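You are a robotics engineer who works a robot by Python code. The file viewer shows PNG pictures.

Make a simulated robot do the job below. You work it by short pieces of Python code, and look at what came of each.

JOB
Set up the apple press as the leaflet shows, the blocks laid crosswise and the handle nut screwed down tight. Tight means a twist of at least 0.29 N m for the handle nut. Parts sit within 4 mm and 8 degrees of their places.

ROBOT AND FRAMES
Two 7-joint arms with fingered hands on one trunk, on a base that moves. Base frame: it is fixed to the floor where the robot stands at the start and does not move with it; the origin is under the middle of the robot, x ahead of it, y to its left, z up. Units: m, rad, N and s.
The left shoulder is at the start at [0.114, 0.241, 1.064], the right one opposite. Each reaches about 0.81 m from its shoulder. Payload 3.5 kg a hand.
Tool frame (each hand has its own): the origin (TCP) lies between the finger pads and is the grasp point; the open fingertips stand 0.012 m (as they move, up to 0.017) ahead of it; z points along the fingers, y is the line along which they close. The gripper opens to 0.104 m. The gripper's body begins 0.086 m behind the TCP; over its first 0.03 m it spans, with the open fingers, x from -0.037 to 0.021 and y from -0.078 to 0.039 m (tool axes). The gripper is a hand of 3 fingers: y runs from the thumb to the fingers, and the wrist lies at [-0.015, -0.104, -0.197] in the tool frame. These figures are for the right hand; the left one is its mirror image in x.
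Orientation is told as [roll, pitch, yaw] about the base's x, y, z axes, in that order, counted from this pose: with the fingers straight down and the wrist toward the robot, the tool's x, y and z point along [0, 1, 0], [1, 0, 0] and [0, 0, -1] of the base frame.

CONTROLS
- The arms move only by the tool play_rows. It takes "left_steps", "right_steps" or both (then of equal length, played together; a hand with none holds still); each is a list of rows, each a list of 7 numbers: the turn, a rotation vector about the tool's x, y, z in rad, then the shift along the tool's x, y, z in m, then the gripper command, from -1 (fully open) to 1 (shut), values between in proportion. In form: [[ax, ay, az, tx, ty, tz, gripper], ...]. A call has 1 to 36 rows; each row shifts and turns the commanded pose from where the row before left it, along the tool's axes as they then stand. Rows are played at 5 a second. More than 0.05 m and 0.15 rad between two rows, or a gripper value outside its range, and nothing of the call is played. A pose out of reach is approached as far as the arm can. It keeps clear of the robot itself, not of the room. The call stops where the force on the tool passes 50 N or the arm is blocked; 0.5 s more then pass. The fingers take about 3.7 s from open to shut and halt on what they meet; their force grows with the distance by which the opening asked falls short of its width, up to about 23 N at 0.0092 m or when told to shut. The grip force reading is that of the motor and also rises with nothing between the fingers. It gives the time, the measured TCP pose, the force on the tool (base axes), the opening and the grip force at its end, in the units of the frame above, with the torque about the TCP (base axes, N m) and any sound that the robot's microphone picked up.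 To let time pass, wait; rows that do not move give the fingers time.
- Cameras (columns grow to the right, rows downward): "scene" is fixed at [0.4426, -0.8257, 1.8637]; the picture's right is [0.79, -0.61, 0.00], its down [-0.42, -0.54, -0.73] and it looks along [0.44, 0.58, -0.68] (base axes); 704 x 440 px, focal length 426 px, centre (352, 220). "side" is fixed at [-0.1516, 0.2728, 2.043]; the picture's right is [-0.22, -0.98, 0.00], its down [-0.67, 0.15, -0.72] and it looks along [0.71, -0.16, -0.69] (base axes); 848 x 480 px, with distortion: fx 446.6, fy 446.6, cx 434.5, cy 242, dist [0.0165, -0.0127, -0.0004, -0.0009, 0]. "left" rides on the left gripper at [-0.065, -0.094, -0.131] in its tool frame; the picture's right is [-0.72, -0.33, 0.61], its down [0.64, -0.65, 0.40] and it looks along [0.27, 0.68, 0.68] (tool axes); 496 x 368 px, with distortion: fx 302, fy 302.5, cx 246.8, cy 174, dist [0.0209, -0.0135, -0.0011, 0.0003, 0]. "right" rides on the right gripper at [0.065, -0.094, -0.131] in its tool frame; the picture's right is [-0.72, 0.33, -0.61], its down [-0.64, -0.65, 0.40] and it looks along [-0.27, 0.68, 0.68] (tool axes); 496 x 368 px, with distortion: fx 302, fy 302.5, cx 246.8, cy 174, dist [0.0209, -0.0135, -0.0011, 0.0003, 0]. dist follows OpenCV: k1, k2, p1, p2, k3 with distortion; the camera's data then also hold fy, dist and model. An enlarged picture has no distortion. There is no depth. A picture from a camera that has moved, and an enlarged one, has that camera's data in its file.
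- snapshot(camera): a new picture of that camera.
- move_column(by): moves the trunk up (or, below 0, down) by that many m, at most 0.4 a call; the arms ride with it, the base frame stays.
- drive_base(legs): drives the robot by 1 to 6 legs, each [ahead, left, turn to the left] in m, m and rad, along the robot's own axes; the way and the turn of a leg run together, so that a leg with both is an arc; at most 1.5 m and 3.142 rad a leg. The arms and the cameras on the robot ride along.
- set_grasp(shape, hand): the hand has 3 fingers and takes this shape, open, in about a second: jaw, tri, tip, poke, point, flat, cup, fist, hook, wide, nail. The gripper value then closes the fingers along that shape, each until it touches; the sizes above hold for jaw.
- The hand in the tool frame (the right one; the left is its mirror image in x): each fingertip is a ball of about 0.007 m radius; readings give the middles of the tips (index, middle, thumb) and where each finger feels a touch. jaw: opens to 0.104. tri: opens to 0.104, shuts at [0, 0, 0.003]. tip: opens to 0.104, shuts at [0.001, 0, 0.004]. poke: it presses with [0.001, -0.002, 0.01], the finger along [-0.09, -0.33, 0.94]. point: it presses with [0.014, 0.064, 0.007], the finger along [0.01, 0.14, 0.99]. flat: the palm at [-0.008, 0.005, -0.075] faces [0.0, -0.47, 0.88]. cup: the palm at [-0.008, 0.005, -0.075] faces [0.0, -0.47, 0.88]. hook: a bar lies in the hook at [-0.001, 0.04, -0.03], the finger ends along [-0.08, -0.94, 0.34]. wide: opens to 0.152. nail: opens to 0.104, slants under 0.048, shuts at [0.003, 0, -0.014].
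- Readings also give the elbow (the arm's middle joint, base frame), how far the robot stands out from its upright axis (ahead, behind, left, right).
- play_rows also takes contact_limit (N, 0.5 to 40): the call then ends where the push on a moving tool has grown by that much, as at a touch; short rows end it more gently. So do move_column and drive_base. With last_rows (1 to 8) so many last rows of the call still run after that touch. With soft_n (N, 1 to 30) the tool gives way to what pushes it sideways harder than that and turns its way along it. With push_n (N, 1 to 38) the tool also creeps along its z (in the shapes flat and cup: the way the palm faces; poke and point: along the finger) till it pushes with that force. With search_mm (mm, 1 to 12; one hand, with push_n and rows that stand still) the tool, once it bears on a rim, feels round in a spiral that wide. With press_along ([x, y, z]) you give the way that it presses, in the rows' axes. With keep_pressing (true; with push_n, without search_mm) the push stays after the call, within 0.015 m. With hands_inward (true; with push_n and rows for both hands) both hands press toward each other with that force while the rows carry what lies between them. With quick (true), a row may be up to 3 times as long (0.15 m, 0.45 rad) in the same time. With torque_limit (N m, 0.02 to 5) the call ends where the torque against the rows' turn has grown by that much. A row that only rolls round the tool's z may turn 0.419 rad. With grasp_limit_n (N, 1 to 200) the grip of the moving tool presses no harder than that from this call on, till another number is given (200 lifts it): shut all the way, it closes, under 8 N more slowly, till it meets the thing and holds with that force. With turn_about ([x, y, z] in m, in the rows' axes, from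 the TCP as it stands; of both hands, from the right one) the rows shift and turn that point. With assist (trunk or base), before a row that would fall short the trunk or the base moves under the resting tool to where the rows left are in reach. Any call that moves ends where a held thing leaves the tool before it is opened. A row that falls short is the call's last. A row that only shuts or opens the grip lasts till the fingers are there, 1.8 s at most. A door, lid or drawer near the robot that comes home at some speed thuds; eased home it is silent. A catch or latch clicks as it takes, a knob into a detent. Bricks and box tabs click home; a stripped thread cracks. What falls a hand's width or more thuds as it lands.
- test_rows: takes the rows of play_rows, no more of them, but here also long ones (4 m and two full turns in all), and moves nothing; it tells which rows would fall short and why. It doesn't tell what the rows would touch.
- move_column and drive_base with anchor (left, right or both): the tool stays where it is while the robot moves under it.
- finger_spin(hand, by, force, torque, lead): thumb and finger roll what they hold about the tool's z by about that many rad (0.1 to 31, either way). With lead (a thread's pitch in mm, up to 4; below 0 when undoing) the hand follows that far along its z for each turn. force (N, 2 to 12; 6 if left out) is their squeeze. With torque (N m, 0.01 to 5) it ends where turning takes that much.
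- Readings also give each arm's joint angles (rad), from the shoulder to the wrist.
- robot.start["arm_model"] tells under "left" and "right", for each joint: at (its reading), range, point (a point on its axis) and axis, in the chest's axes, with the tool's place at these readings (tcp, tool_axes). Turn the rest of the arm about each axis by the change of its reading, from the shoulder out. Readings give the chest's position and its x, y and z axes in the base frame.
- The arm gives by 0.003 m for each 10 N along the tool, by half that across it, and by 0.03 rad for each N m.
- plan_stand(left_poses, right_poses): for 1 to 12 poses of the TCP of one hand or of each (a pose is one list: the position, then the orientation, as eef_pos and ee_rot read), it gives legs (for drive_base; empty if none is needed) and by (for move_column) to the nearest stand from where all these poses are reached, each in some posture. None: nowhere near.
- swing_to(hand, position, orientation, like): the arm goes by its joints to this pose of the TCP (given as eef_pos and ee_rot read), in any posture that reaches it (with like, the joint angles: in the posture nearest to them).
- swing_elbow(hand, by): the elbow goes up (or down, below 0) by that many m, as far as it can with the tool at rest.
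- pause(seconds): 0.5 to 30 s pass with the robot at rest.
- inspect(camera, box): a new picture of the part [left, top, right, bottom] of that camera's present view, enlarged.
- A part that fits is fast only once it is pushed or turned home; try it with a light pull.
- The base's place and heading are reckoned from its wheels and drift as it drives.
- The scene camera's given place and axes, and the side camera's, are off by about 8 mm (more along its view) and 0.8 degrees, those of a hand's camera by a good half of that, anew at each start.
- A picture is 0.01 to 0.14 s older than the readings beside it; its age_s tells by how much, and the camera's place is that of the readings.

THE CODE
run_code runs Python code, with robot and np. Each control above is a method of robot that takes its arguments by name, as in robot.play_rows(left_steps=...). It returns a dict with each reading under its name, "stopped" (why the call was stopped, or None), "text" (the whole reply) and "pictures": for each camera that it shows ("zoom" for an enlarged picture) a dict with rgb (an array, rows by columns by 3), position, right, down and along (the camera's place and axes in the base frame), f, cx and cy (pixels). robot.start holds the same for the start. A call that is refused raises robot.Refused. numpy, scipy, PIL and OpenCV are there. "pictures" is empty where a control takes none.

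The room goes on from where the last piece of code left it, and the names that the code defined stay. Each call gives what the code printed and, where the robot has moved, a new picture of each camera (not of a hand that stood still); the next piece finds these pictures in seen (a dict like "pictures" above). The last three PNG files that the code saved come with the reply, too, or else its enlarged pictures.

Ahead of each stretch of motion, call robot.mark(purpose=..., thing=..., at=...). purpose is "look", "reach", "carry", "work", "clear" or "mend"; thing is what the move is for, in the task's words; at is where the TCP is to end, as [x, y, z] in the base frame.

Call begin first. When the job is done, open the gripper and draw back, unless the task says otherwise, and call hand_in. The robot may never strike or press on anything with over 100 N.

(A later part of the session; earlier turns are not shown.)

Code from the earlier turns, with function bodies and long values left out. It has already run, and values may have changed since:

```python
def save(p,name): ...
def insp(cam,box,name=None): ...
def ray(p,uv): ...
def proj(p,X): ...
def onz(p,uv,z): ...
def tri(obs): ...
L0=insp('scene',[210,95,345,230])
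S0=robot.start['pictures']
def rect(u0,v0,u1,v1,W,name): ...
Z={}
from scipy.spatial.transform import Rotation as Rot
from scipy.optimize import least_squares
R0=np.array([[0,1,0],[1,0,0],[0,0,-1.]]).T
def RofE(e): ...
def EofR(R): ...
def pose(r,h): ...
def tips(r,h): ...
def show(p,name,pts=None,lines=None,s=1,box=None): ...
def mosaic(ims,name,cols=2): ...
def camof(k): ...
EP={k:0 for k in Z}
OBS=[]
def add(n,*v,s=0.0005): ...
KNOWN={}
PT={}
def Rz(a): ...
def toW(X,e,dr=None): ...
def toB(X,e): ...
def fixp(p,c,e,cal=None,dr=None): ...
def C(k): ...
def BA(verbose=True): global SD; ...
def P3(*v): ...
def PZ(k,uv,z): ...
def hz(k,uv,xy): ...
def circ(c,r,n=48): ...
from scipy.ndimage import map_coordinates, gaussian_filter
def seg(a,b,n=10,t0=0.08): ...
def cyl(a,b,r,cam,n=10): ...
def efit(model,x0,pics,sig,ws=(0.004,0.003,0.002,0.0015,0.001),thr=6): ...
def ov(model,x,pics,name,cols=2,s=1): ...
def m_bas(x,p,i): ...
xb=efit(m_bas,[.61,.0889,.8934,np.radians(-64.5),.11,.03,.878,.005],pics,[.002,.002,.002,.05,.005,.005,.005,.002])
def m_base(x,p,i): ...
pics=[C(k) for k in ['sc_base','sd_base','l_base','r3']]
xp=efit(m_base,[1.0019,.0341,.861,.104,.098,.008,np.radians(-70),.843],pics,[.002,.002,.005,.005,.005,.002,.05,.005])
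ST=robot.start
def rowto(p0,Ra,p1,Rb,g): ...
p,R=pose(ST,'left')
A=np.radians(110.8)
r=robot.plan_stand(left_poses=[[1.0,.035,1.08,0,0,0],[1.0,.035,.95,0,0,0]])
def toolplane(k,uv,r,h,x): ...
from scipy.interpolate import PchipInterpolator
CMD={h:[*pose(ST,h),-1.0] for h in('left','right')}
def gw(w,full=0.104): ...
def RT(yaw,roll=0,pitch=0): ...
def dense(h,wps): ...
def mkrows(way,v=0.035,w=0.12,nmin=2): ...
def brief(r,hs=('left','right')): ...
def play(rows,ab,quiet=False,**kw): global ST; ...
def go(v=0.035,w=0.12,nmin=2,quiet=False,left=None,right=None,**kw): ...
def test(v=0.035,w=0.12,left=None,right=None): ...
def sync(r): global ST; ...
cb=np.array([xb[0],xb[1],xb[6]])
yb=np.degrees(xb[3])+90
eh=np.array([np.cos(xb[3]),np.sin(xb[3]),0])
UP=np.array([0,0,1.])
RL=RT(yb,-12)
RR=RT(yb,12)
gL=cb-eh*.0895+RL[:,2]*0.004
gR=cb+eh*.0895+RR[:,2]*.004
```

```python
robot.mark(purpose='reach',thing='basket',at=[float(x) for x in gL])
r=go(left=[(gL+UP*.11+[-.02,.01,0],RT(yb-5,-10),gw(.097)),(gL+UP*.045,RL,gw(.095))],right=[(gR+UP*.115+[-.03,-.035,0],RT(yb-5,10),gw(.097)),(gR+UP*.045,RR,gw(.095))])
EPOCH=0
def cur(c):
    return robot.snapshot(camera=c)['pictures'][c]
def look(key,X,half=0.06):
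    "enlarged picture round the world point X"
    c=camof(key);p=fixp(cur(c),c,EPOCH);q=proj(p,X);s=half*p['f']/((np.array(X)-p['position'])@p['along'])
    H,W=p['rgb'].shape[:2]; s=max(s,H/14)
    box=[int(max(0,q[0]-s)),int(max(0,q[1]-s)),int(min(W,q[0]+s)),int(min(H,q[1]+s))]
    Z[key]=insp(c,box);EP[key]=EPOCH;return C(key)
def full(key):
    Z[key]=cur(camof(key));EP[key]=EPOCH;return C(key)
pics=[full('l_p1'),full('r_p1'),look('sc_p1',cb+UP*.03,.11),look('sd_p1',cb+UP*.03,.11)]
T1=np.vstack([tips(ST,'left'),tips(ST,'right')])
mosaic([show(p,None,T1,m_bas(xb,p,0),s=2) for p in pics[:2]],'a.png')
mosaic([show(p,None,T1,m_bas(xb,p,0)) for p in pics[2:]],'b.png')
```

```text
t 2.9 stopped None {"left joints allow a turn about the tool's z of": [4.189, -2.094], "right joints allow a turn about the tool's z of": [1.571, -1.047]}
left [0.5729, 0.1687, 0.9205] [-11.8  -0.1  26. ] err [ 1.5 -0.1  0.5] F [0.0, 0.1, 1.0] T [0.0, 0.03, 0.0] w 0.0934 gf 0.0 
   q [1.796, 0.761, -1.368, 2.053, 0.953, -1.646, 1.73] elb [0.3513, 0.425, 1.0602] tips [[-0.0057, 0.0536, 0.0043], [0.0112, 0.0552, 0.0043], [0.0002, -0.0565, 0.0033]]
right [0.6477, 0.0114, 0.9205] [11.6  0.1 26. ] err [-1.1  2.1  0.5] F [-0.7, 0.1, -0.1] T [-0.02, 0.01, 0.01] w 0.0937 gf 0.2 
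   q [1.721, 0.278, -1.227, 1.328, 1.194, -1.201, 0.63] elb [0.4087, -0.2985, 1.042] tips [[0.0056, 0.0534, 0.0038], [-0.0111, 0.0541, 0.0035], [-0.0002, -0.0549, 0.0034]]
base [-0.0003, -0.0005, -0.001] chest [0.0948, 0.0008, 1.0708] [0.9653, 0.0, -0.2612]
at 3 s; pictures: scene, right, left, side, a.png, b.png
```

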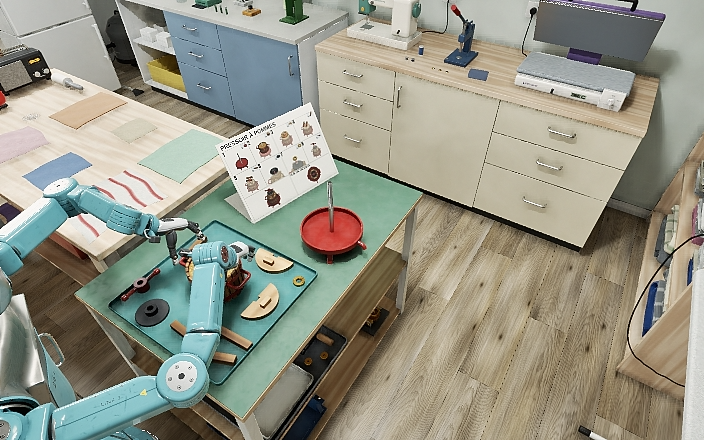

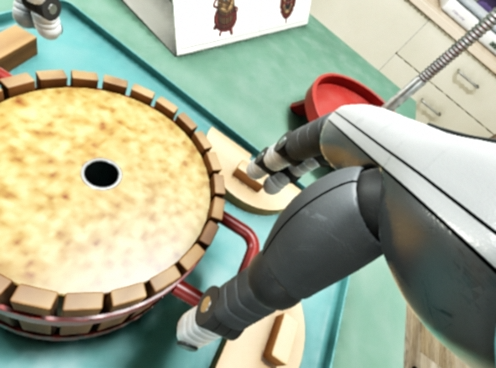

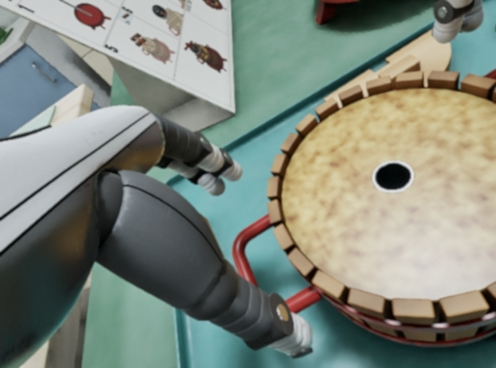

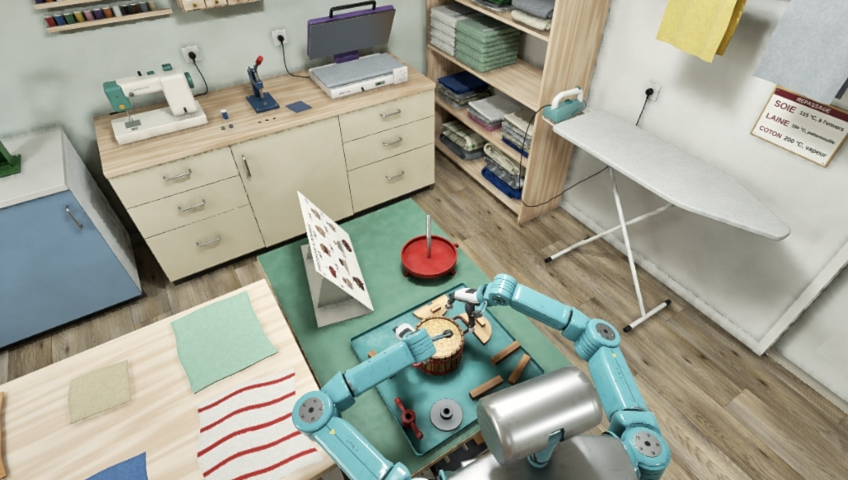

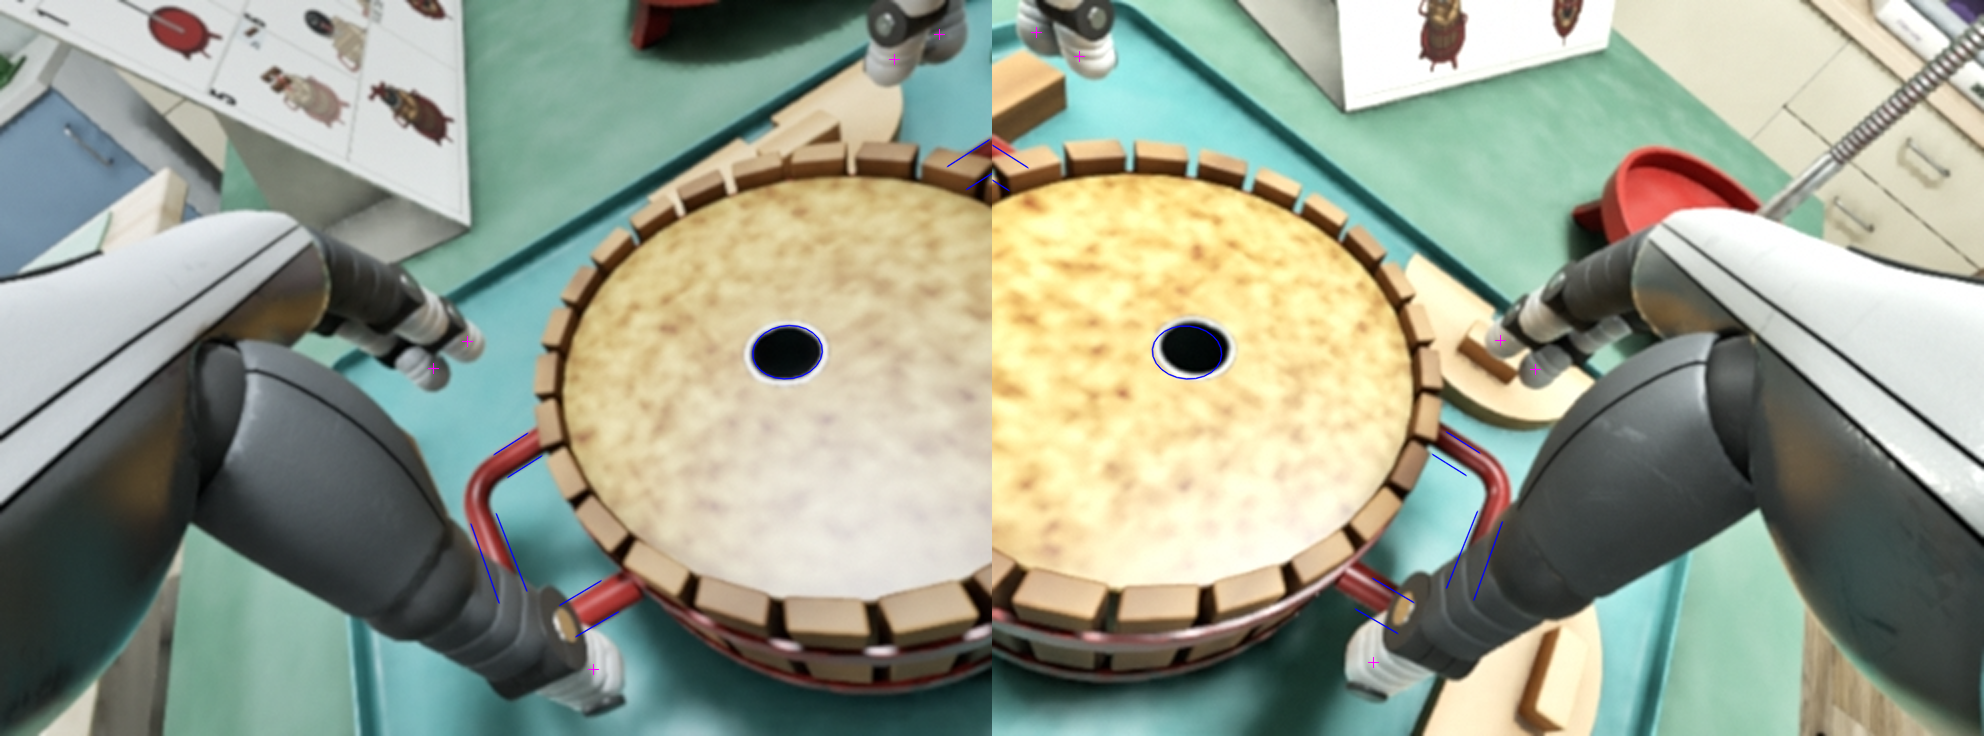

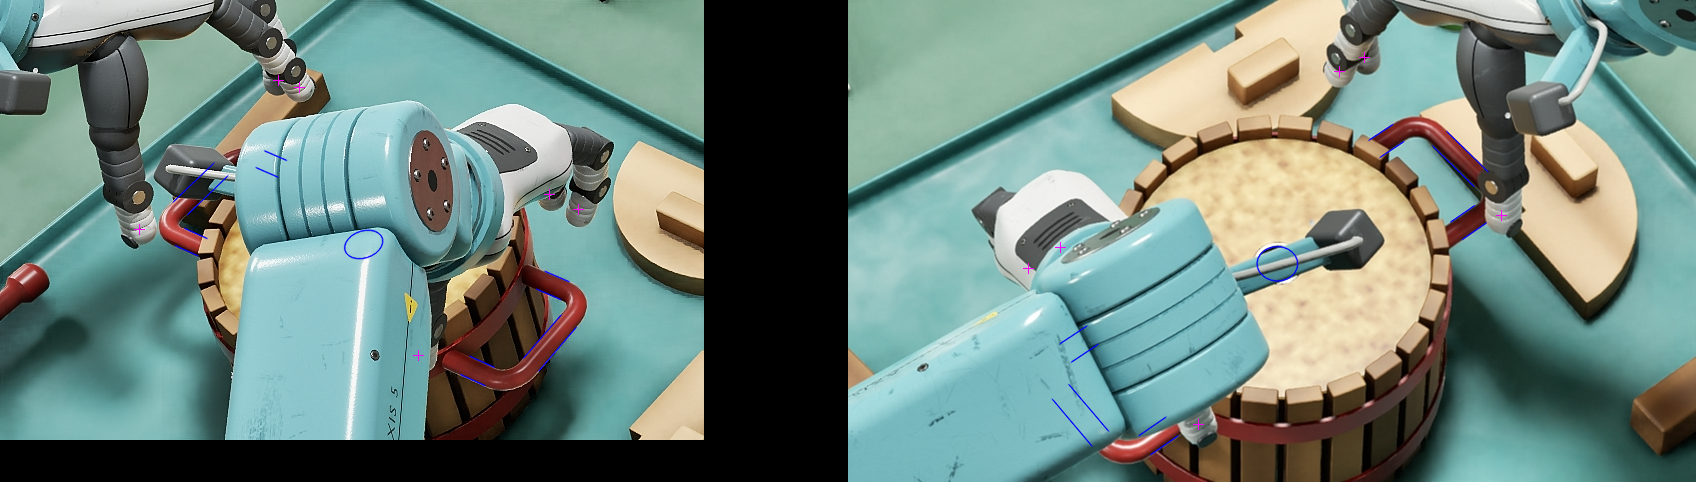

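```python
def axes(p): return np.array([p['right'],p['down'],p['along']],float).T
MNT={}
for h in('left','right'):
    p,R=pose(robot.start,h);MNT[h]=(R.T@(S0[h]['position']-p),R.T@axes(S0[h]))
def tcpof(pic,h):
    R=Rot.from_matrix(axes(pic)@MNT[h][1].T).as_matrix();return np.array(pic['position'])-R@MNT[h][0],R
def now(h): return tcpof(cur(h),h)
for h in MNT: print(h,(now(h)[0]-CMD[h][0])*1000,np.degrees(EofR(now(h)[1])))
def addcirc(n,k,rs,s=0.0004,ws=(0.004,0.003,0.002,0.001,0.0007),x0=None):
    p=C(k);z=PT[n][2];m=lambda x,p,i:[circ([x[0],x[1],z],r+x[2+j],36) for j,r in enumerate(rs)]
    x=efit(m,list(PT[n][:2] if x0 is None else x0[:2])+[0]*len(rs),[p],[.004,.004]+[.0002]*len(rs),ws)
    uv=proj(p,[x[0],x[1],z]);add(n,(k,tuple(uv)),s=s);print(n,k,uv,(x[:2]-PT[n][:2])*1000,x[2:]*1000);return m,x
addcirc('hole','l_p1',[.0094]);addcirc('hole','r_p1',[.0094],x0=PZ('r_p1',(101,174),.8936))
for n,X in zip(['li1','lm1','lt1','ri1','rm1','rt1'],np.vstack([now(h)[0]+np.array(ST[h+'_fingertips'])@now(h)[1].T for h in MNT])): KNOWN[n]=(X,0)
add('ri1',('l_p1',(445.5,30)),s=.0015);add('li1',('r_p1',(48,27)),s=.0015)
Z['sc_leaf']=L0;EP['sc_leaf']=0
add('lf_bl',('sc_leaf',(274,419)),('l_p1',(235,113)),('r_p1',(176.5,55)),('l0',(256,146.5)),s=.0012)
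add('lf_br',('sc_leaf',(551,257)),('r_p1',(307.5,24)),('l0',(195,76)),s=.0012)
BA()
for n in ['hole','rodtop','nut','washer','kA','kB','b1a']: print(n,PT[n],SD[2][n])
pics=[C(k) for k in ['sc_bas','sd_bas','l1','l2','r4','l_p1','r_p1']]
xb0=xb.copy();xb0[:3]=PT['hole']
xb=efit(m_bas,xb0,pics,[.002,.002,.002,.05,.005,.005,.005,.002]);print(xb,np.degrees(xb[3]))
pics=[look('sc_pl',[.41,.16,.82],.1),look('sd_pl',[.41,.16,.82],.1),look('sc_rod',[1.0,.034,1.0],.06),look('sc_b1',[.56,-.16,.82],.06)]
mosaic([show(p,None) for p in pics],'a.png')
```

```text
left [-0.1469  0.2174  1.7787] [-11.8994  -0.3467  25.9255]
right [ 1.1658  0.7192 -0.1865] [11.8058  0.2516 25.9352]
n 37 inl 1.0 sd [0.0001 0.0001 0.0001]
hole l_p1 [392.1074 175.8544] [0.0246 0.5982] [-0.1831]
n 37 inl 1.0 sd [0.0001 0.0001 0.0001]
hole r_p1 [101.4161 173.2549] [2.8797 0.8641] [-0.1257]
scene [-0.0075 -0.0024 -0.0002 -0.009  -0.0032  0.0007]
side [-0.0028 -0.0026 -0.0018  0.0048 -0.0057 -0.0091]
left [-0.0005  0.0012  0.0057  0.0004 -0.0025 -0.0019]
right [ 0.0021  0.0061  0.0005 -0.0002  0.0001 -0.0047]
{0: array([0., 0., 0.])} {0: array([0., 0., 0.])} rms 0.6349243078020028
big ('b2d', 'sd_blk', (605, 223), 0.0005) [ 3.5127 -0.1087]
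hole [0.6104 0.0895 0.8939] [0.0008 0.0007 0.0013]
rodtop [1.0024 0.0341 1.0526] [0.0019 0.0011 0.0014]
nut [0.4148 0.2177 0.8326] [0.0008 0.0009 0.0016]
washer [ 0.8108 -0.054   0.8091] [0.0015 0.0009 0.0017]
kA [0.7705 0.0603 0.8327] [0.0014 0.0011 0.0016]
kB [ 0.6847 -0.0747  0.8327] [0.0012 0.0008 0.0016]
b1a [ 0.5472 -0.0671  0.8228] [0.0009 0.0007 0.0014]
n 460 inl 0.84 sd [0.0001 0.     0.0001 0.0005 0.     0.     0.0001 0.    ]
[ 0.6104  0.0896  0.8942 -1.1205  0.1119  0.0299  0.8792  0.0048] -64.19775200305635
at 3 s; pictures: a.png
```

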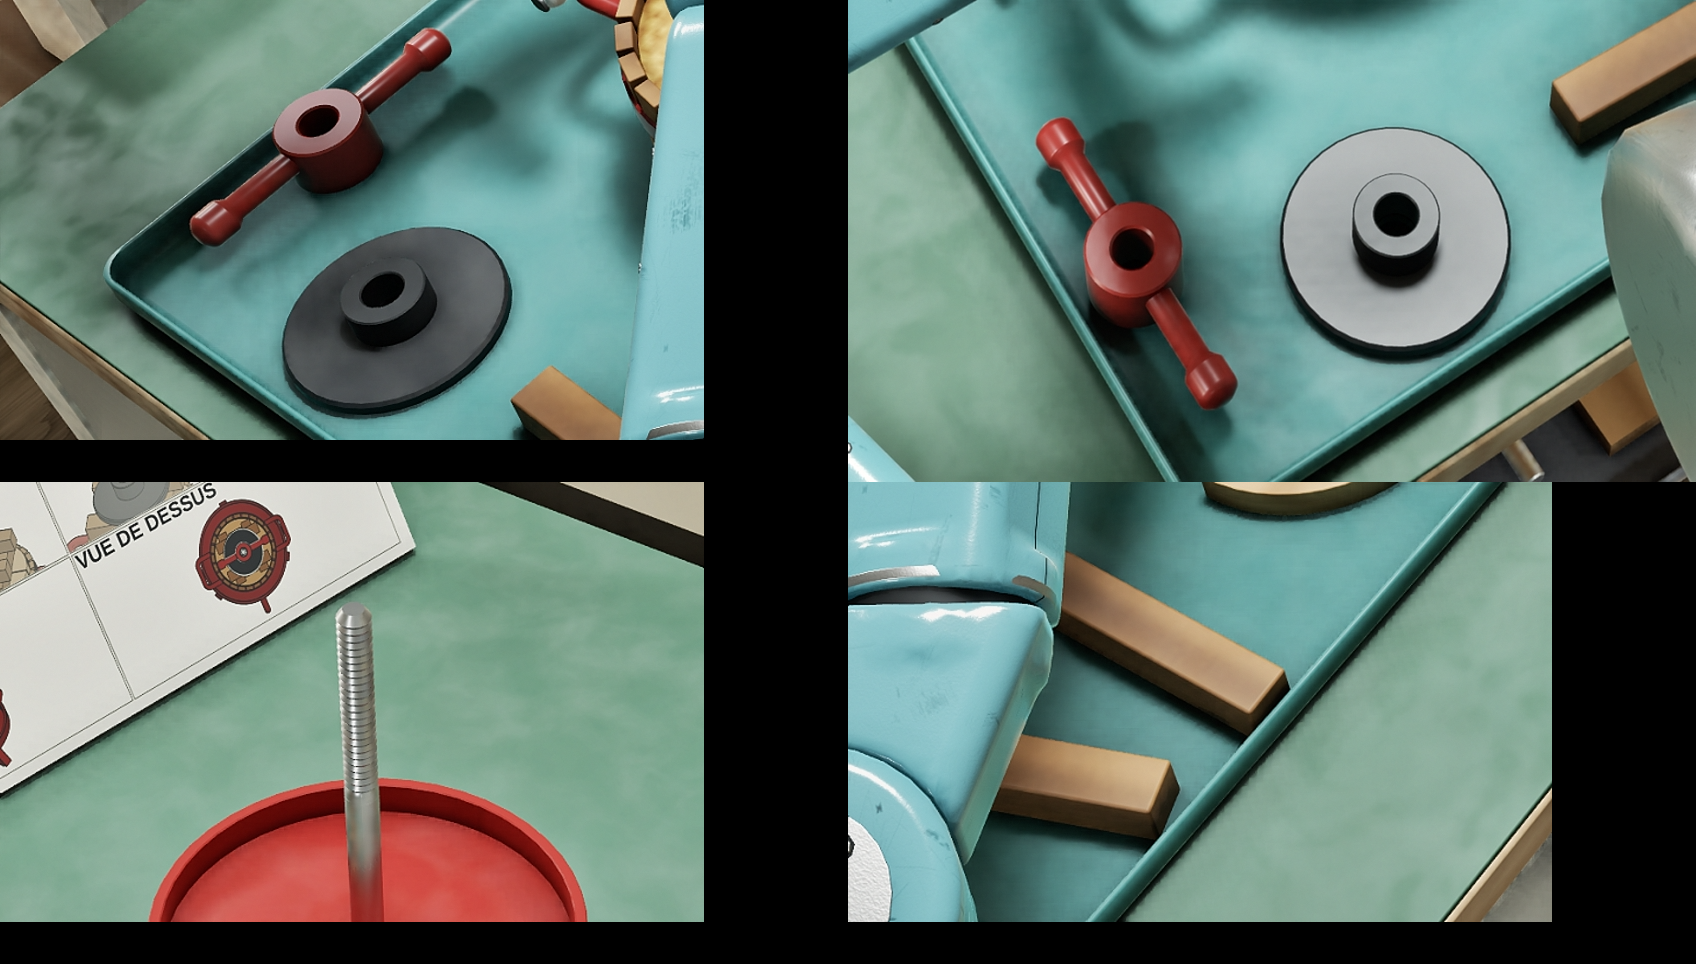

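```python
add('plate',('sc_pl',(382,289)),('sd_pl',(548,214.5)),('sd_blk',(325,340)))
add('nut',('sc_pl',(317.5,121)),('sd_pl',(283,248.5)))
cb=np.array([xb[0],xb[1],xb[6]])
gL=cb-eh*.0905+RL[:,2]*0.004;gR=cb+eh*.0905+RR[:,2]*.004
r=go(v=0.015,left=[(gL,RL,gw(.092))],right=[(gR,RR,gw(.092))],contact_limit=8)
def hold(n,**kw):
    "rows that stand still; left=/right= give the grip"
    g={h:kw.pop(h) for h in('left','right') if h in kw}
    return play({h+'_steps':[[0]*6+[x]]*n for h,x in g.items()},{h:[[CMD[h][0],CMD[h][1],x]]*n for h,x in g.items()},**kw)
if not r['stopped']:
    r=hold(2,left=1.0,right=1.0)
    pics=[full('l_p2'),full('r_p2'),look('sc_p2',cb+UP*.02,.11),look('sd_p2',cb+UP*.02,.11)]
    mosaic([show(p,None,None,m_bas(xb,p,0),s=2) for p in pics[:2]],'a.png')
    mosaic([show(p,None) for p in pics[2:]],'b.png')
```

```text
t 5.1 stopped None {"left joints allow a turn about the tool's z of": [4.189, -1.571], "right joints allow a turn about the tool's z of": [1.571, -1.047]}
left [0.5706, 0.1688, 0.8752] [-11.8  -0.1  26. ] err [-0.6 -1.5 -0.1] F [0.1, -0.2, 0.4] T [0.0, 0.04, -0.02] w 0.0907 gf 0.1 
   q [1.698, 0.777, -1.412, 2.072, 0.843, -1.587, 1.765] elb [0.346, 0.4335, 1.0386] tips [[-0.0061, 0.0525, 0.0048], [0.0102, 0.0526, 0.0041], [-0.0003, -0.055, 0.0033]]
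right [0.6498, 0.0088, 0.877] [11.6  0.1 26. ] err [ 0.3 -0.2  1.7] F [-0.2, -0.1, 0.7] T [-0.02, 0.02, 0.02] w 0.0919 gf 0.1 
   q [1.639, 0.288, -1.25, 1.333, 1.136, -1.131, 0.628] elb [0.4054, -0.3005, 1.0147] tips [[0.0057, 0.0534, 0.0036], [-0.0102, 0.0532, 0.004], [0.0004, -0.0534, 0.0037]]
base [-0.0003, -0.0005, -0.001] chest [0.0947, 0.0008, 1.0709] [0.9653, 0.0, -0.261]
t 8.3 stopped None {'left_mean force': [-0.51, -0.12, -0.34], 'left_touch': [[-0.0066, 0.0349, -0.0066], [0.0114, 0.0351, -0.0111], [0.0004, -0.0324, -0.0068]], 'right_mean force': [0.14, -0.08, -0.13], 'right_touch': [[0.0063, 0.0336, -0.0051], [-0.0099, 0.0324, -0.0076], [0.0, -0.0352, -0.0065]], "left joints allow a turn about the tool's z of": [4.189, -1.571], "right joints allow a turn about the tool's z of": [1.571, -1.047]}
left [0.5712, 0.1707, 0.8725] [-11.9   0.2  26. ] err [ 0.   0.4 -2.8] F [-0.9, 0.7, -1.4] T [-0.03, 0.04, 0.03] w 0.0488 gf 23.2 
   q [1.695, 0.778, -1.414, 2.068, 0.845, -1.583, 1.763] elb [0.3458, 0.4301, 1.0349] tips [[-0.0052, 0.0344, 0.0047], [0.0112, 0.0249, 0.0032], [-0.0003, -0.0352, 0.0028]]
right [0.6495, 0.0095, 0.8756] [12.   0.2 25.7] err [-0.   0.5  0.3] F [0.3, -0.1, -2.8] T [-0.04, 0.09, -0.13] w 0.0513 gf 22.6 
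   q [1.639, 0.29, -1.248, 1.339, 1.133, -1.133, 0.637] elb [0.4054, -0.3005, 1.0147] tips [[0.0057, 0.0338, 0.0037], [-0.0105, 0.0258, 0.0026], [0.001, -0.0375, 0.0027]]
base [-0.0003, -0.0005, -0.001] chest [0.0947, -0.0005, 1.0706] [0.965, 0.0, -0.2622]
at 8 s; pictures: scene, right, left, side, a.png, b.png
```

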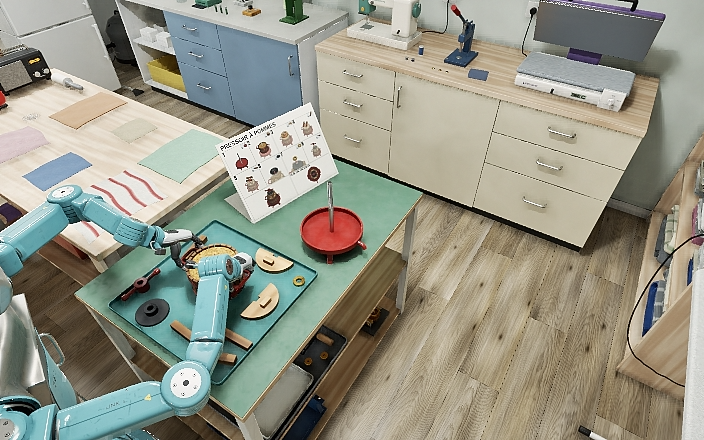

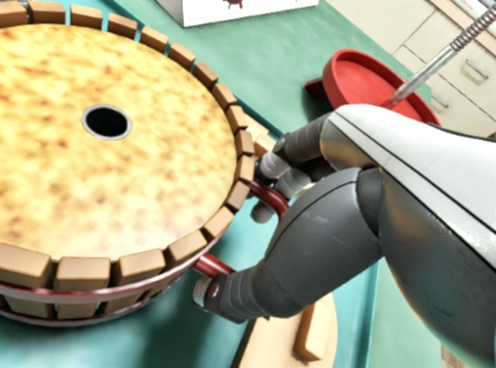

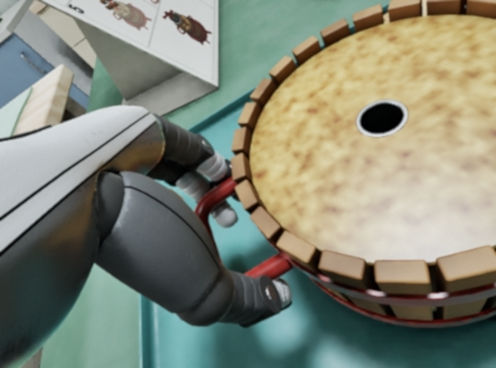

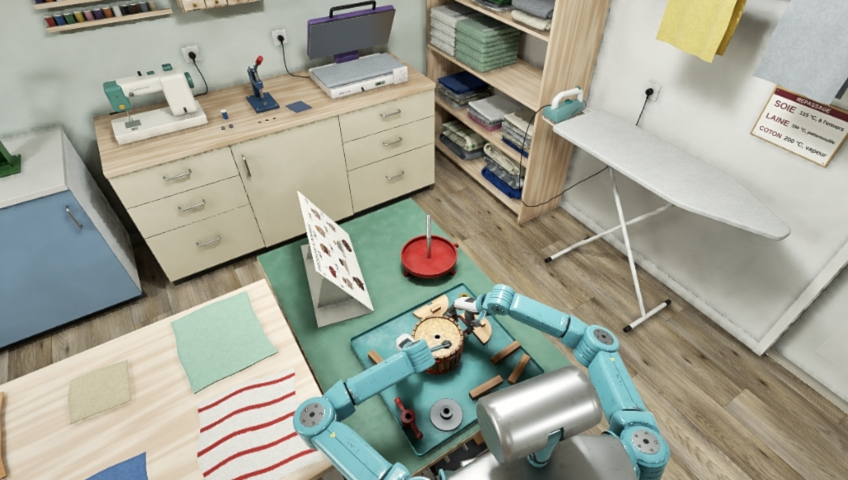

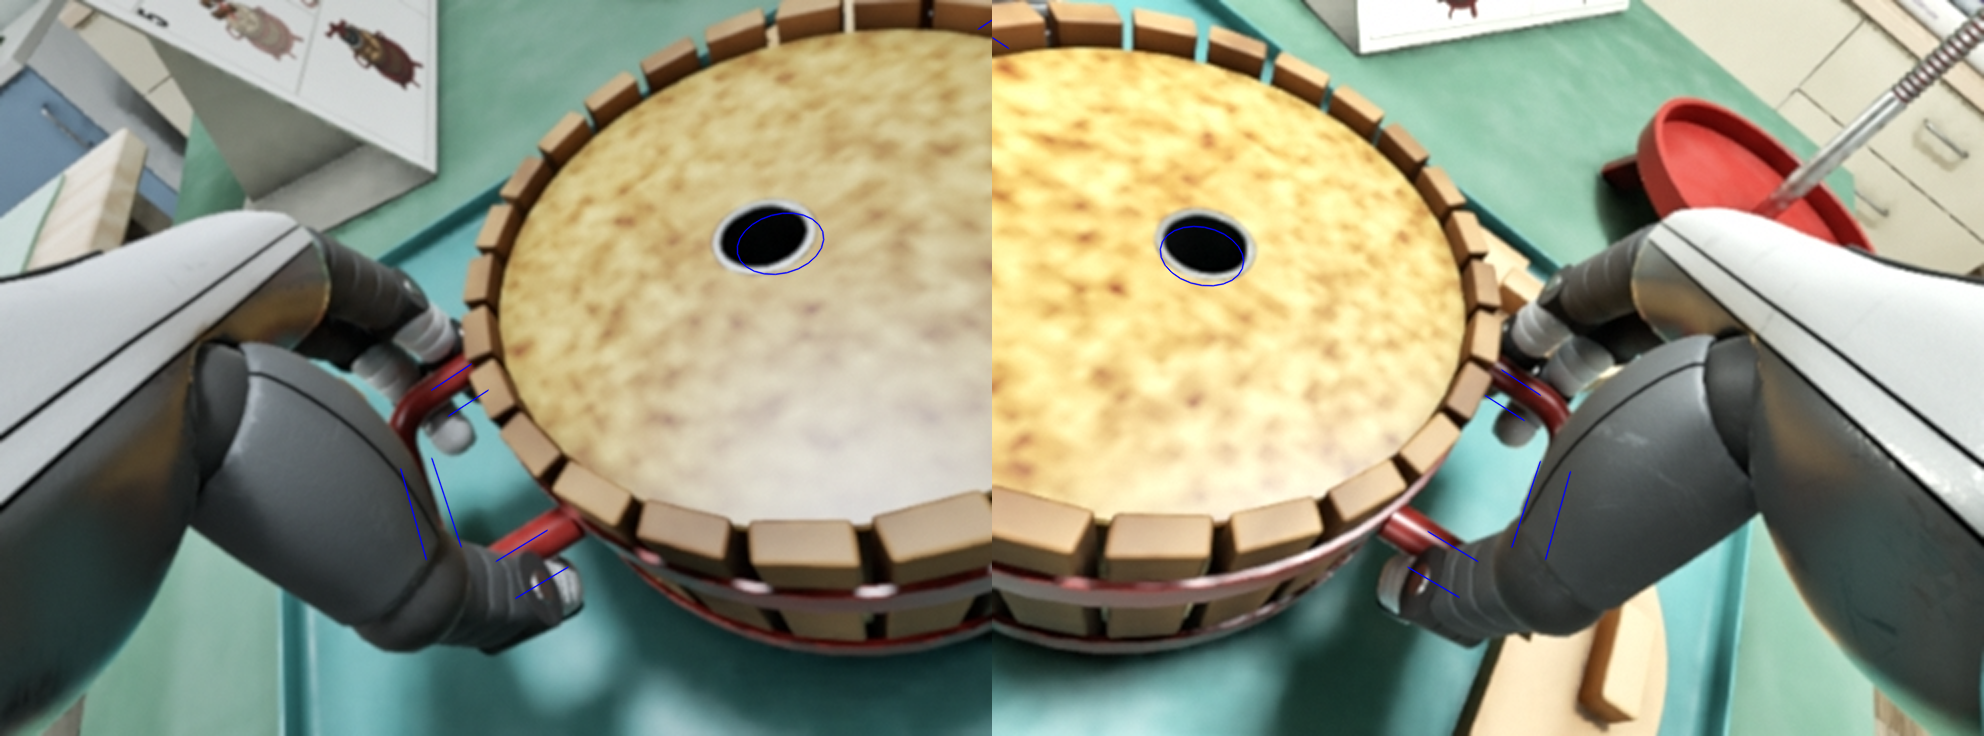

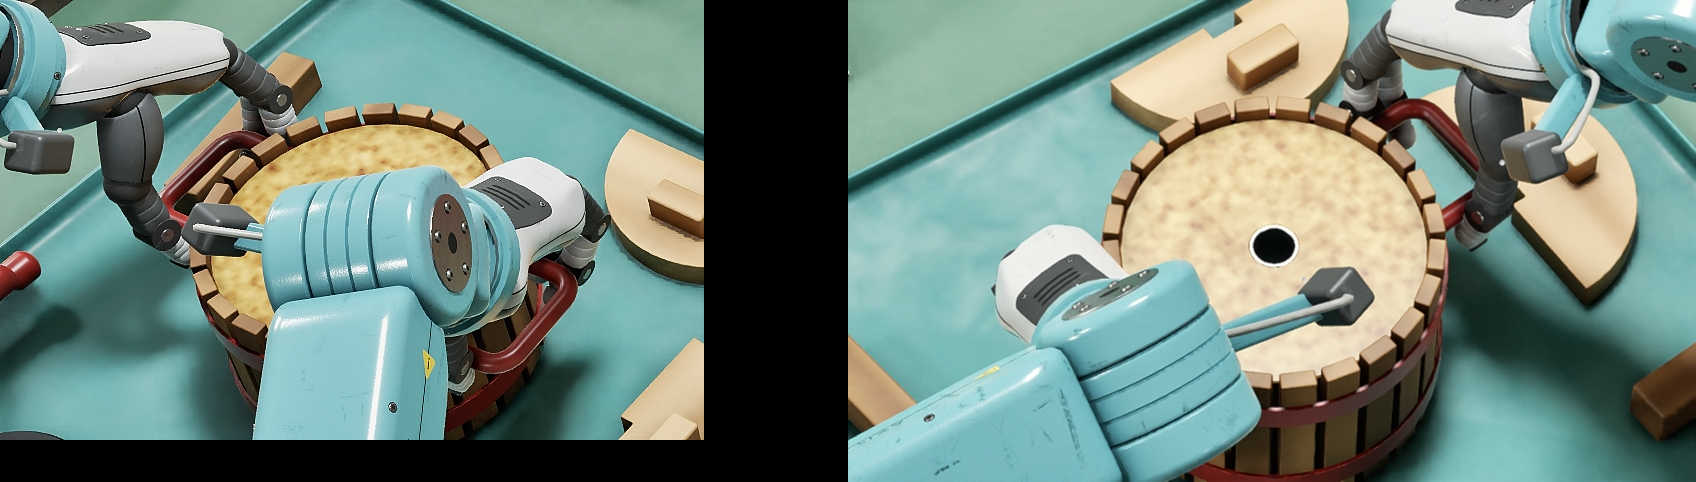

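```python
robot.mark(purpose='carry',thing='basket',at=[0.917,0.002,0.915])
r=go(v=0.02,left=[(gL+UP*.07,RL,1)],right=[(gR+UP*.07,RR,1)])
def m_bas6(x,p,i,sides=None):
    c=x[:3];R=Rot.from_rotvec([x[3],x[4],0]).as_matrix()@Rz(x[5]);f=lambda *a:c+R@np.array(a)
    out=[c+circ([0,0,0],.0093,30)@R.T,c+circ([0,0,0],.0112,30)@R.T];tr=.0048;hz_=-.015;hw=.0299;hr=.1119
    for s in (1,-1):
        out+=cyl(f(s*hr,-hw+.012,hz_),f(s*hr,hw-.012,hz_),tr,p['position'])+cyl(f(s*.082,hw,hz_),f(s*.1,hw,hz_),tr,p['position'],6)+cyl(f(s*.082,-hw,hz_),f(s*.1,-hw,hz_),tr,p['position'],6)
    return out
print(r['text'])
```

```text
t 10.7 stopped None {'left_touch': [[-0.0054, 0.0353, -0.0073], [0.01, 0.0347, -0.011], [0.0, -0.0326, -0.0069]], 'right_touch': [[0.007, 0.0353, -0.0062], [-0.0102, 0.0319, -0.0085], [-0.0011, -0.034, -0.0056]], "left joints allow a turn about the tool's z of": [4.014, -2.094], "right joints allow a turn about the tool's z of": [1.396, -1.047]}
left [0.5715, 0.1705, 0.9449] [-11.7   0.   26.1] err [ 0.3  0.2 -0.4] F [-1.6, 0.6, -7.7] T [-0.02, -0.05, 0.13] w 0.0483 gf 23.5 
   q [1.845, 0.757, -1.332, 2.042, 1.012, -1.688, 1.707] elb [0.3515, 0.4297, 1.0728] tips [[-0.0052, 0.0344, 0.0047], [0.0112, 0.0249, 0.0032], [0.0013, -0.0347, 0.0031]]
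right [0.6501, 0.0103, 0.9466] [12.   0.1 25.7] err [0.6 1.3 1.3] F [1.3, -1.4, -8.5] T [0.0, 0.06, -0.13] w 0.0503 gf 23.1 
   q [1.759, 0.265, -1.185, 1.307, 1.211, -1.251, 0.62] elb [0.4132, -0.2963, 1.0524] tips [[0.0056, 0.0341, 0.0023], [-0.0114, 0.0252, 0.0027], [0.0, -0.0355, 0.0037]]
base [-0.0003, -0.0005, -0.001] chest [0.0953, -0.0001, 1.0704] [0.9648, -0.0001, -0.2631]
t: 10.7
left_eef_pos: [0.5715, 0.1705, 0.9449]
left_ee_rot: [-0.205, 0.0, 0.456]
left_contact_force: [-1.6, 0.6, -7.7]
left_ft_torque: [-0.02, -0.05, 0.13]
left_grip_width: 0.0483
left_gripper_force: 23.5
left_shape: jaw
left_fingertips: [[-0.0052, 0.0344, 0.0047], [0.0112, 0.0249, 0.0032], [0.0013, -0.0347, 0.0031]]
left_touch: [[-0.0054, 0.0353, -0.0073], [0.01, 0.0347, -0.011], [0.0, -0.0326, -0.0069]]
left_joint angles: [1.845, 0.757, -1.332, 2.042, 1.012, -1.688, 1.707]
left_elbow: [0.3515, 0.4297, 1.0728]
right_eef_pos: [0.6501, 0.0103, 0.9466]
right_ee_rot: [0.21, 0.001, 0.449]
right_contact_force: [1.3, -1.4, -8.5]
right_ft_torque: [0.0, 0.06, -0.13]
right_grip_width: 0.0503
right_gripper_force: 23.1
right_shape: jaw
right_fingertips: [[0.0056, 0.0341, 0.0023], [-0.0114, 0.0252, 0.0027], [0.0, -0.0355, 0.0037]]
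right_touch: [[0.007, 0.0353, -0.0062], [-0.0102, 0.0319, -0.0085], [-0.0011, -0.034, -0.0056]]
right_joint angles: [1.759, 0.265, -1.185, 1.307, 1.211, -1.251, 0.62]
right_elbow: [0.4132, -0.2963, 1.0524]
left joints allow a turn about the tool's z of: [4.014, -2.094]
right joints allow a turn about the tool's z of: [1.396, -1.047]
trunk travel left (down, up): [-0.164, 0.59]
robot x, y, heading: [-0.0003, -0.0005, -0.001]
stands out: [0.717, 0.24, 0.494, 0.368]
chest position: [0.0953, -0.0001, 1.0704]
chest axes: [[0.9648, -0.0001, -0.2631], [0.0, 1.0, -0.0002], [0.2631, 0.0002, 0.9648]]
at 11 s; pictures: scene, right, left, side
```

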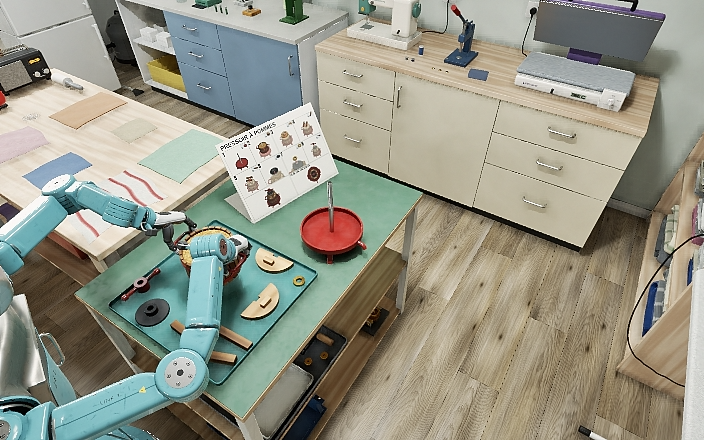

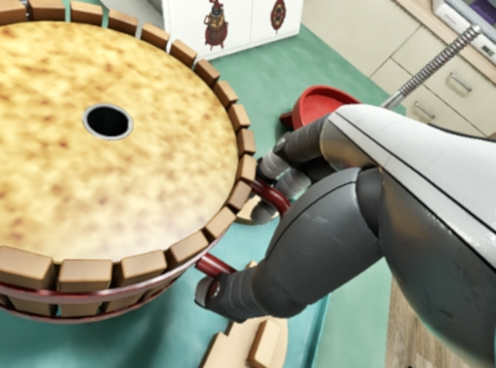

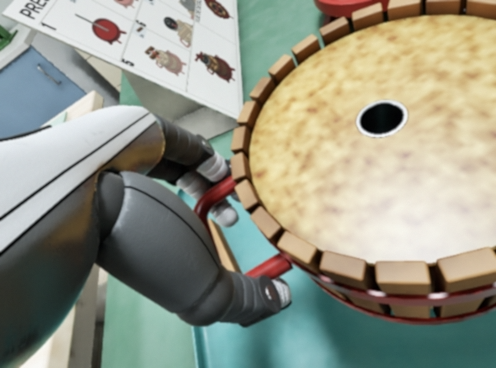

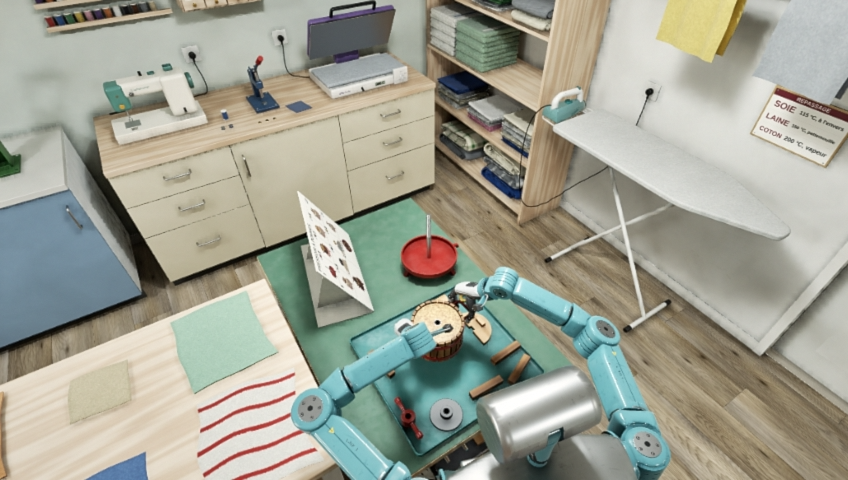

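```python
AM=robot.start['arm_model']
def rodr(a,t):
    K=np.array([[0,-a[2],a[1]],[a[2],0,-a[0]],[-a[1],a[0],0]]);return np.eye(3)+np.sin(t)*K+(1-np.cos(t))*K@K
AMn={h:{k:np.array(v,float) for k,v in AM[h].items()} for h in AM}
for h in AMn: AMn[h]['axis']/=np.linalg.norm(AMn[h]['axis'],axis=1)[:,None]
def fk(h,q):
    m=AMn[h];R=np.eye(3);t=np.zeros(3);P=[];A=[]
    for i in range(7):
        p=R@m['point'][i]+t;a=R@m['axis'][i];P.append(p);A.append(a);Q=rodr(a,q[i]-m['at'][i]);R=Q@R;t=Q@(t-p)+p
    return R@m['tcp']+t,R@m['tool_axes'].T,np.array(P),np.array(A)
def chest(r): return np.array(r['chest position']),np.array(r['chest axes']).T
for h in AM:
    p,R,P,A=fk(h,ST[h+'_joint angles']);c,Rc=chest(ST);print(c+Rc@p,ST[h+'_eef_pos'],np.degrees(EofR(Rc@R)),np.linalg.norm(P[3]-P[1]),np.linalg.norm(P[5]-P[3]),c+Rc@P[3])
def ik(h,p,R,ch,q0,it=60):
    c,Rc=ch;p=Rc.T@(np.array(p)-c);R=Rc.T@R;q=np.array(q0,float);lo,hi=AMn[h]['range'].T;mid=(lo+hi)/2;hf=(hi-lo)/2
    for k in range(it):
        t,Q,P,A=fk(h,q);e=np.r_[p-t,0.3*Rot.from_matrix(R@Q.T).as_rotvec()]
        if np.linalg.norm(e)<3e-4 and k>6:break
        J=np.vstack([np.cross(A,t-P).T,0.3*A.T]);Ji=J.T@np.linalg.inv(J@J.T+4e-4*np.eye(6))
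        dq=Ji@e+(np.eye(7)-Ji@J)@(-0.25*((q-mid)/hf)**7)*(k<it-15);q=np.clip(q+dq*min(1,0.4/(abs(dq).max()+1e-9)),lo,hi)
    return q,np.linalg.norm(e),np.min(hf-abs(q-mid)),np.linalg.norm(P[5]-P[1]),c+Rc@P[3]
print('max reach',max(np.linalg.norm(np.subtract(*fk('left',[0,0,0,a,0,0,0])[2][[5,1]])) for a in np.linspace(0.035,0.8,30)))
pics=[C(k) for k in ['sc_base','sd_base','l_base','r3']]
xp=efit(m_base,xp,pics,[.002,.002,.005,.005,.005,.002,.05,.005]);print(xp,np.degrees(xp[6]))
TH=20.8;PC=np.array([xp[0],xp[1],0]);RTB=Rz(np.radians(TH))
def UV(u,v,z=0): return PC+RTB@[u,v,z]
def toUV(X): return (np.array(X)-PC)@RTB
PT['plate']=tri([(C(k),uv) for m,k,uv,s in OBS if m=='plate'])[0]
for i in (1,2,3,4): print('b',i,toUV(np.mean([PT['b%d%s'%(i,c)] for c in 'abcd'],0)),toUV([PT['b%d%s'%(i,c)] for c in 'abcd'])[:,:2].ravel())
for n in ['kA','kB','plate','nut','washer','lf_bl','lf_br']: print(n,toUV(PT[n]))
print('corner',toUV([.4848,-.33,.8]),toUV([1.4284,.0276,.8]),toUV([.2376,.3283,.8]))
sd=fixp(S0['side'],'side',0)
print('ib',[toUV(onz(sd,u,z)) for u,z in [((548,260),0),((626,330),0),((788,234),.85),((680,207),.85),((553,127),.85)]])
print('leaf top',toUV(P3(('sc_leaf',(148.5,166)),('l0',(88,122)))[0]),toUV(tri([(C('sc_leaf'),(458,24)),(sd,(297,191))])[0]),toUV(tri([(C('sc_leaf'),(148.5,166)),(sd,(316,270))])[0]))
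def m_rim(x,p,i):
    f=lambda u,dv,z: UV(u,x[0]+dv+x[3]*(u+.45),z)
    return [seg(f(-.56,0,x[1]),f(-.2,0,x[1]),30)]
rim=lambda k,uv,z: toUV(PZ(k,uv,z))
for z in(.81,.813,.816,.819): print(z,rim('sc_b1',(430,230),z),rim('r2',(463,175),z),rim('sd_blk',(650,50),z))
```

```text
[0.5715 0.1702 0.9464] [0.5715, 0.1705, 0.9449] [-11.804   -0.0324  26.1094] 0.30291955914852786 0.27987494589140505 [0.3529 0.4272 1.0738]
[0.6501 0.0089 0.9484] [0.6501, 0.0103, 0.9466] [11.9844 -0.0274 25.6268] 0.30295681491071924 0.27977391559279036 [ 0.4126 -0.2939  1.0528]
max reach 0.5827973852914089
n 431 inl 0.91 sd [0.0001 0.     0.0001 0.0001 0.0001 0.     0.0038 0.0004]
[ 1.0022  0.0347  0.8593  0.1059  0.1     0.0079 -1.2119  0.8429] -69.43575961810225
b 1 [-0.4693  0.0114  0.8228] [-0.4615  0.0664 -0.4558 -0.0427 -0.4775 -0.0439 -0.4824  0.0658]
b 2 [-0.5369  0.0153  0.8227] [-0.5469  0.0703 -0.5075 -0.0321 -0.5267 -0.0399 -0.5663  0.063 ]
b 3 [-0.5289  0.1372  0.8228] [-0.5158  0.1915 -0.5215  0.0823 -0.5422  0.0832 -0.5361  0.1918]
b 4 [-0.2867  0.3611  0.8228] [-0.2311  0.3611 -0.2349  0.3818 -0.3427  0.3607 -0.3382  0.3406]
kA [-0.2075  0.1062  0.8327]
kB [-0.3356  0.0104  0.8327]
plate [-0.5294  0.2816  0.8286]
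nut [-0.4841  0.3797  0.8326]
washer [-0.2104 -0.0149  0.8091]
lf_bl [-0.0836  0.283   0.8027]
lf_br [0.321  0.1829 0.8035]
corner [-0.6132 -0.1572  0.8   ] [ 0.3959 -0.158   0.8   ] [-0.6105  0.546   0.8   ]
ib [array([ 0.2554, -1.057 ,  0.    ]), array([-0.372 , -1.0404,  0.    ]), array([-0.6791, -1.2494,  0.85  ]), array([-0.3413, -1.0415,  0.85  ]), array([ 0.4412, -1.0669,  0.85  ])]
leaf top [-0.0694  0.4021  1.0828] [0.3623 0.3337 1.0613] [-0.047   0.4284  1.0639]
0.81 [-0.4662 -0.046   0.81  ] [-0.4653 -0.0514  0.81  ] [-0.4682 -0.066   0.81  ]
0.813 [-0.4672 -0.0476  0.813 ] [-0.467  -0.0505  0.813 ] [-0.4695 -0.0643  0.813 ]
0.816 [-0.4683 -0.0492  0.816 ] [-0.4688 -0.0496  0.816 ] [-0.4708 -0.0627  0.816 ]
0.819 [-0.4693 -0.0507  0.819 ] [-0.4705 -0.0486  0.819 ] [-0.4721 -0.061   0.819 ]
at 11 s; pictures: none, as the robot has not moved
```

```python
import time
def RU(yaw,roll=0,pitch=0): return RT(yaw+TH,roll,pitch)
def chest_of(u,v,hd,dz,k=1.5):
    b=max(0,.265-k*dz);R=Rz(np.radians(hd+TH));return UV(u,v)+R@[.36*np.sin(b),0,1.0704+dz],R@Rot.from_euler('y',b).as_matrix()
TASK=[('basLhi','left',(-.09,0,1.15),90,-12),('basLlo','left',(-.09,0,.915),90,-12),('basRhi','right',(.09,0,1.15),90,12),('basRlo','right',(.09,0,.915),90,12),
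('Bp','left',(-.3356,.01,.83),0,10),('Bl','left',(0,-.038,.96),0,10),('Ap','left',(-.2075,.106,.83),93,-10),('Al','left',(0,.038,.96),0,-10),
('b1p','left',(-.47,.03,.82),3,-18),('b1l','left',(.031,.02,.965),0,-18),('b3p','left',(-.529,.137,.82),87,-14),('b3l','left',(-.031,0,.965),90,-14),
('b4p','left',(-.316,.355,.82),101,-12),('b4l','left',(-.03,.031,.985),90,-12),('b2p','left',(-.548,.043,.82),21,-12),('plp','left',(-.529,.28,.825),100,0),('top','left',(0,0,1.09),45,0),('nutp','left',(-.484,.38,.83),90,0),('wash','left',(-.21,-.015,.81),40,0),('washR','right',(-.21,-.015,.81),105,0)]
Q0={h:np.array(ST[h+'_joint angles']) for h in AM}
def wr(h,X,R): return X+R@(AMn[h]['tool_axes']@(AMn[h]['point'][5]-AMn[h]['tcp']))
def quick(h,X,R,ch):
    "distance shoulder-wrist, and the least wrist bend with the elbow out, at most 45 deg above level"
    c,Rc=ch;s=c+Rc@AMn[h]['point'][1];w=wr(h,X,R);d=np.linalg.norm(w-s);e=(w-s)/d;dd=min(d,.5827)
    a=(.303**2-.28**2+dd**2)/2/dd;rr=np.sqrt(max(.303**2-a*a,0));o=np.cross(UP,e)*(1 if h=='left' else -1);o/=np.linalg.norm(o);up=UP-e*e[2];up/=np.linalg.norm(up)
    ha=R@[0,.602,.7985];b=[]
    for ph in np.radians([-60,-30,0,20,45]):
        f=w-(s+a*e+rr*(np.cos(ph)*o+np.sin(ph)*up));b.append(np.degrees(np.arccos(f@ha/np.linalg.norm(f))))
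    return d,min(b)
for dz in(0,.06,.12,.18):
    out=[]
    for u in np.arange(-.4,-.05,.02):
        for hd in range(35,95,5):
            ch=chest_of(u,-.45,hd,dz);q=np.array([quick(h,UV(*X),RU(y,ro),ch) for n,h,X,y,ro in TASK])
            out.append((q[:,0].max()+max(0,q[:,1].max()-108)*.003,u,hd,q))
    out.sort(key=lambda x:x[0])
    for o in out[:2]: print(dz,np.round(o[:3],3),' '.join('%s %.2f/%d'%(t[0],*x) for t,x in zip(TASK,o[3])))
```

```text
0 [ 0.505 -0.28  55.   ] basLhi 0.40/88 basLlo 0.29/70 basRhi 0.50/61 basRlo 0.43/25 Bp 0.21/7 Bl 0.36/33 Ap 0.27/57 Al 0.44/39 b1p 0.36/57 b1l 0.47/44 b3p 0.32/7 b3l 0.35/72 b4p 0.47/31 b4l 0.37/72 b2p 0.38/54 plp 0.41/29 top 0.43/64 nutp 0.50/29 wash 0.19/47 washR 0.42/35
0 [ 0.507 -0.26  55.   ] basLhi 0.39/88 basLlo 0.27/69 basRhi 0.50/60 basRlo 0.42/24 Bp 0.22/10 Bl 0.34/32 Ap 0.26/56 Al 0.43/38 b1p 0.37/60 b1l 0.45/43 b3p 0.33/7 b3l 0.33/72 b4p 0.47/30 b4l 0.36/71 b2p 0.39/57 plp 0.42/27 top 0.41/63 nutp 0.51/29 wash 0.18/46 washR 0.42/36
0.06 [ 0.525 -0.28  50.   ] basLhi 0.36/80 basLlo 0.30/67 basRhi 0.52/57 basRlo 0.48/25 Bp 0.25/3 Bl 0.35/27 Ap 0.30/57 Al 0.44/33 b1p 0.39/53 b1l 0.47/39 b3p 0.35/5 b3l 0.34/67 b4p 0.49/27 b4l 0.37/67 b2p 0.40/50 plp 0.44/26 top 0.40/56 nutp 0.52/25 wash 0.23/50 washR 0.46/28
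0.06 [ 0.528 -0.24  45.   ] basLhi 0.32/80 basLlo 0.24/68 basRhi 0.53/57 basRlo 0.48/25 Bp 0.25/10 Bl 0.30/26 Ap 0.26/57 Al 0.40/29 b1p 0.41/62 b1l 0.42/34 b3p 0.37/7 b3l 0.29/68 b4p 0.48/24 b4l 0.31/66 b2p 0.44/59 plp 0.45/21 top 0.35/55 nutp 0.53/24 wash 0.20/49 washR 0.49/28
0.12 [ 0.551 -0.28  45.   ] basLhi 0.34/74 basLlo 0.31/65 basRhi 0.55/56 basRlo 0.53/30 Bp 0.29/4 Bl 0.36/24 Ap 0.34/55 Al 0.46/28 b1p 0.42/51 b1l 0.48/36 b3p 0.38/6 b3l 0.35/64 b4p 0.52/23 b4l 0.37/63 b2p 0.43/47 plp 0.46/23 top 0.39/50 nutp 0.55/23 wash 0.28/49 washR 0.51/20
0.12 [ 0.554 -0.26  45.   ] basLhi 0.32/73 basLlo 0.30/66 basRhi 0.54/54 basRlo 0.53/27 Bp 0.29/1 Bl 0.35/24 Ap 0.33/55 Al 0.44/27 b1p 0.43/54 b1l 0.47/34 b3p 0.39/2 b3l 0.33/64 b4p 0.52/22 b4l 0.35/63 b2p 0.44/50 plp 0.47/21 top 0.37/49 nutp 0.55/23 wash 0.27/49 washR 0.52/21
0.18 [ 0.586 -0.24  40.   ] basLhi 0.29/67 basLlo 0.31/65 basRhi 0.57/55 basRlo 0.58/40 Bp 0.34/1 Bl 0.35/23 Ap 0.36/53 Al 0.45/23 b1p 0.47/56 b1l 0.47/31 b3p 0.44/3 b3l 0.34/63 b4p 0.55/17 b4l 0.35/61 b2p 0.49/52 plp 0.51/16 top 0.35/44 nutp 0.59/30 wash 0.31/44 washR 0.57/20
0.18 [ 0.587 -0.26  40.   ] basLhi 0.31/68 basLlo 0.33/64 basRhi 0.58/60 basRlo 0.59/47 Bp 0.33/3 Bl 0.37/22 Ap 0.37/53 Al 0.46/24 b1p 0.47/53 b1l 0.49/32 b3p 0.43/4 b3l 0.35/62 b4p 0.55/18 b4l 0.37/60 b2p 0.47/49 plp 0.50/18 top 0.37/45 nutp 0.58/28 wash 0.32/46 washR 0.57/19
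at 11 s; pictures: none, as the robot has not moved
```

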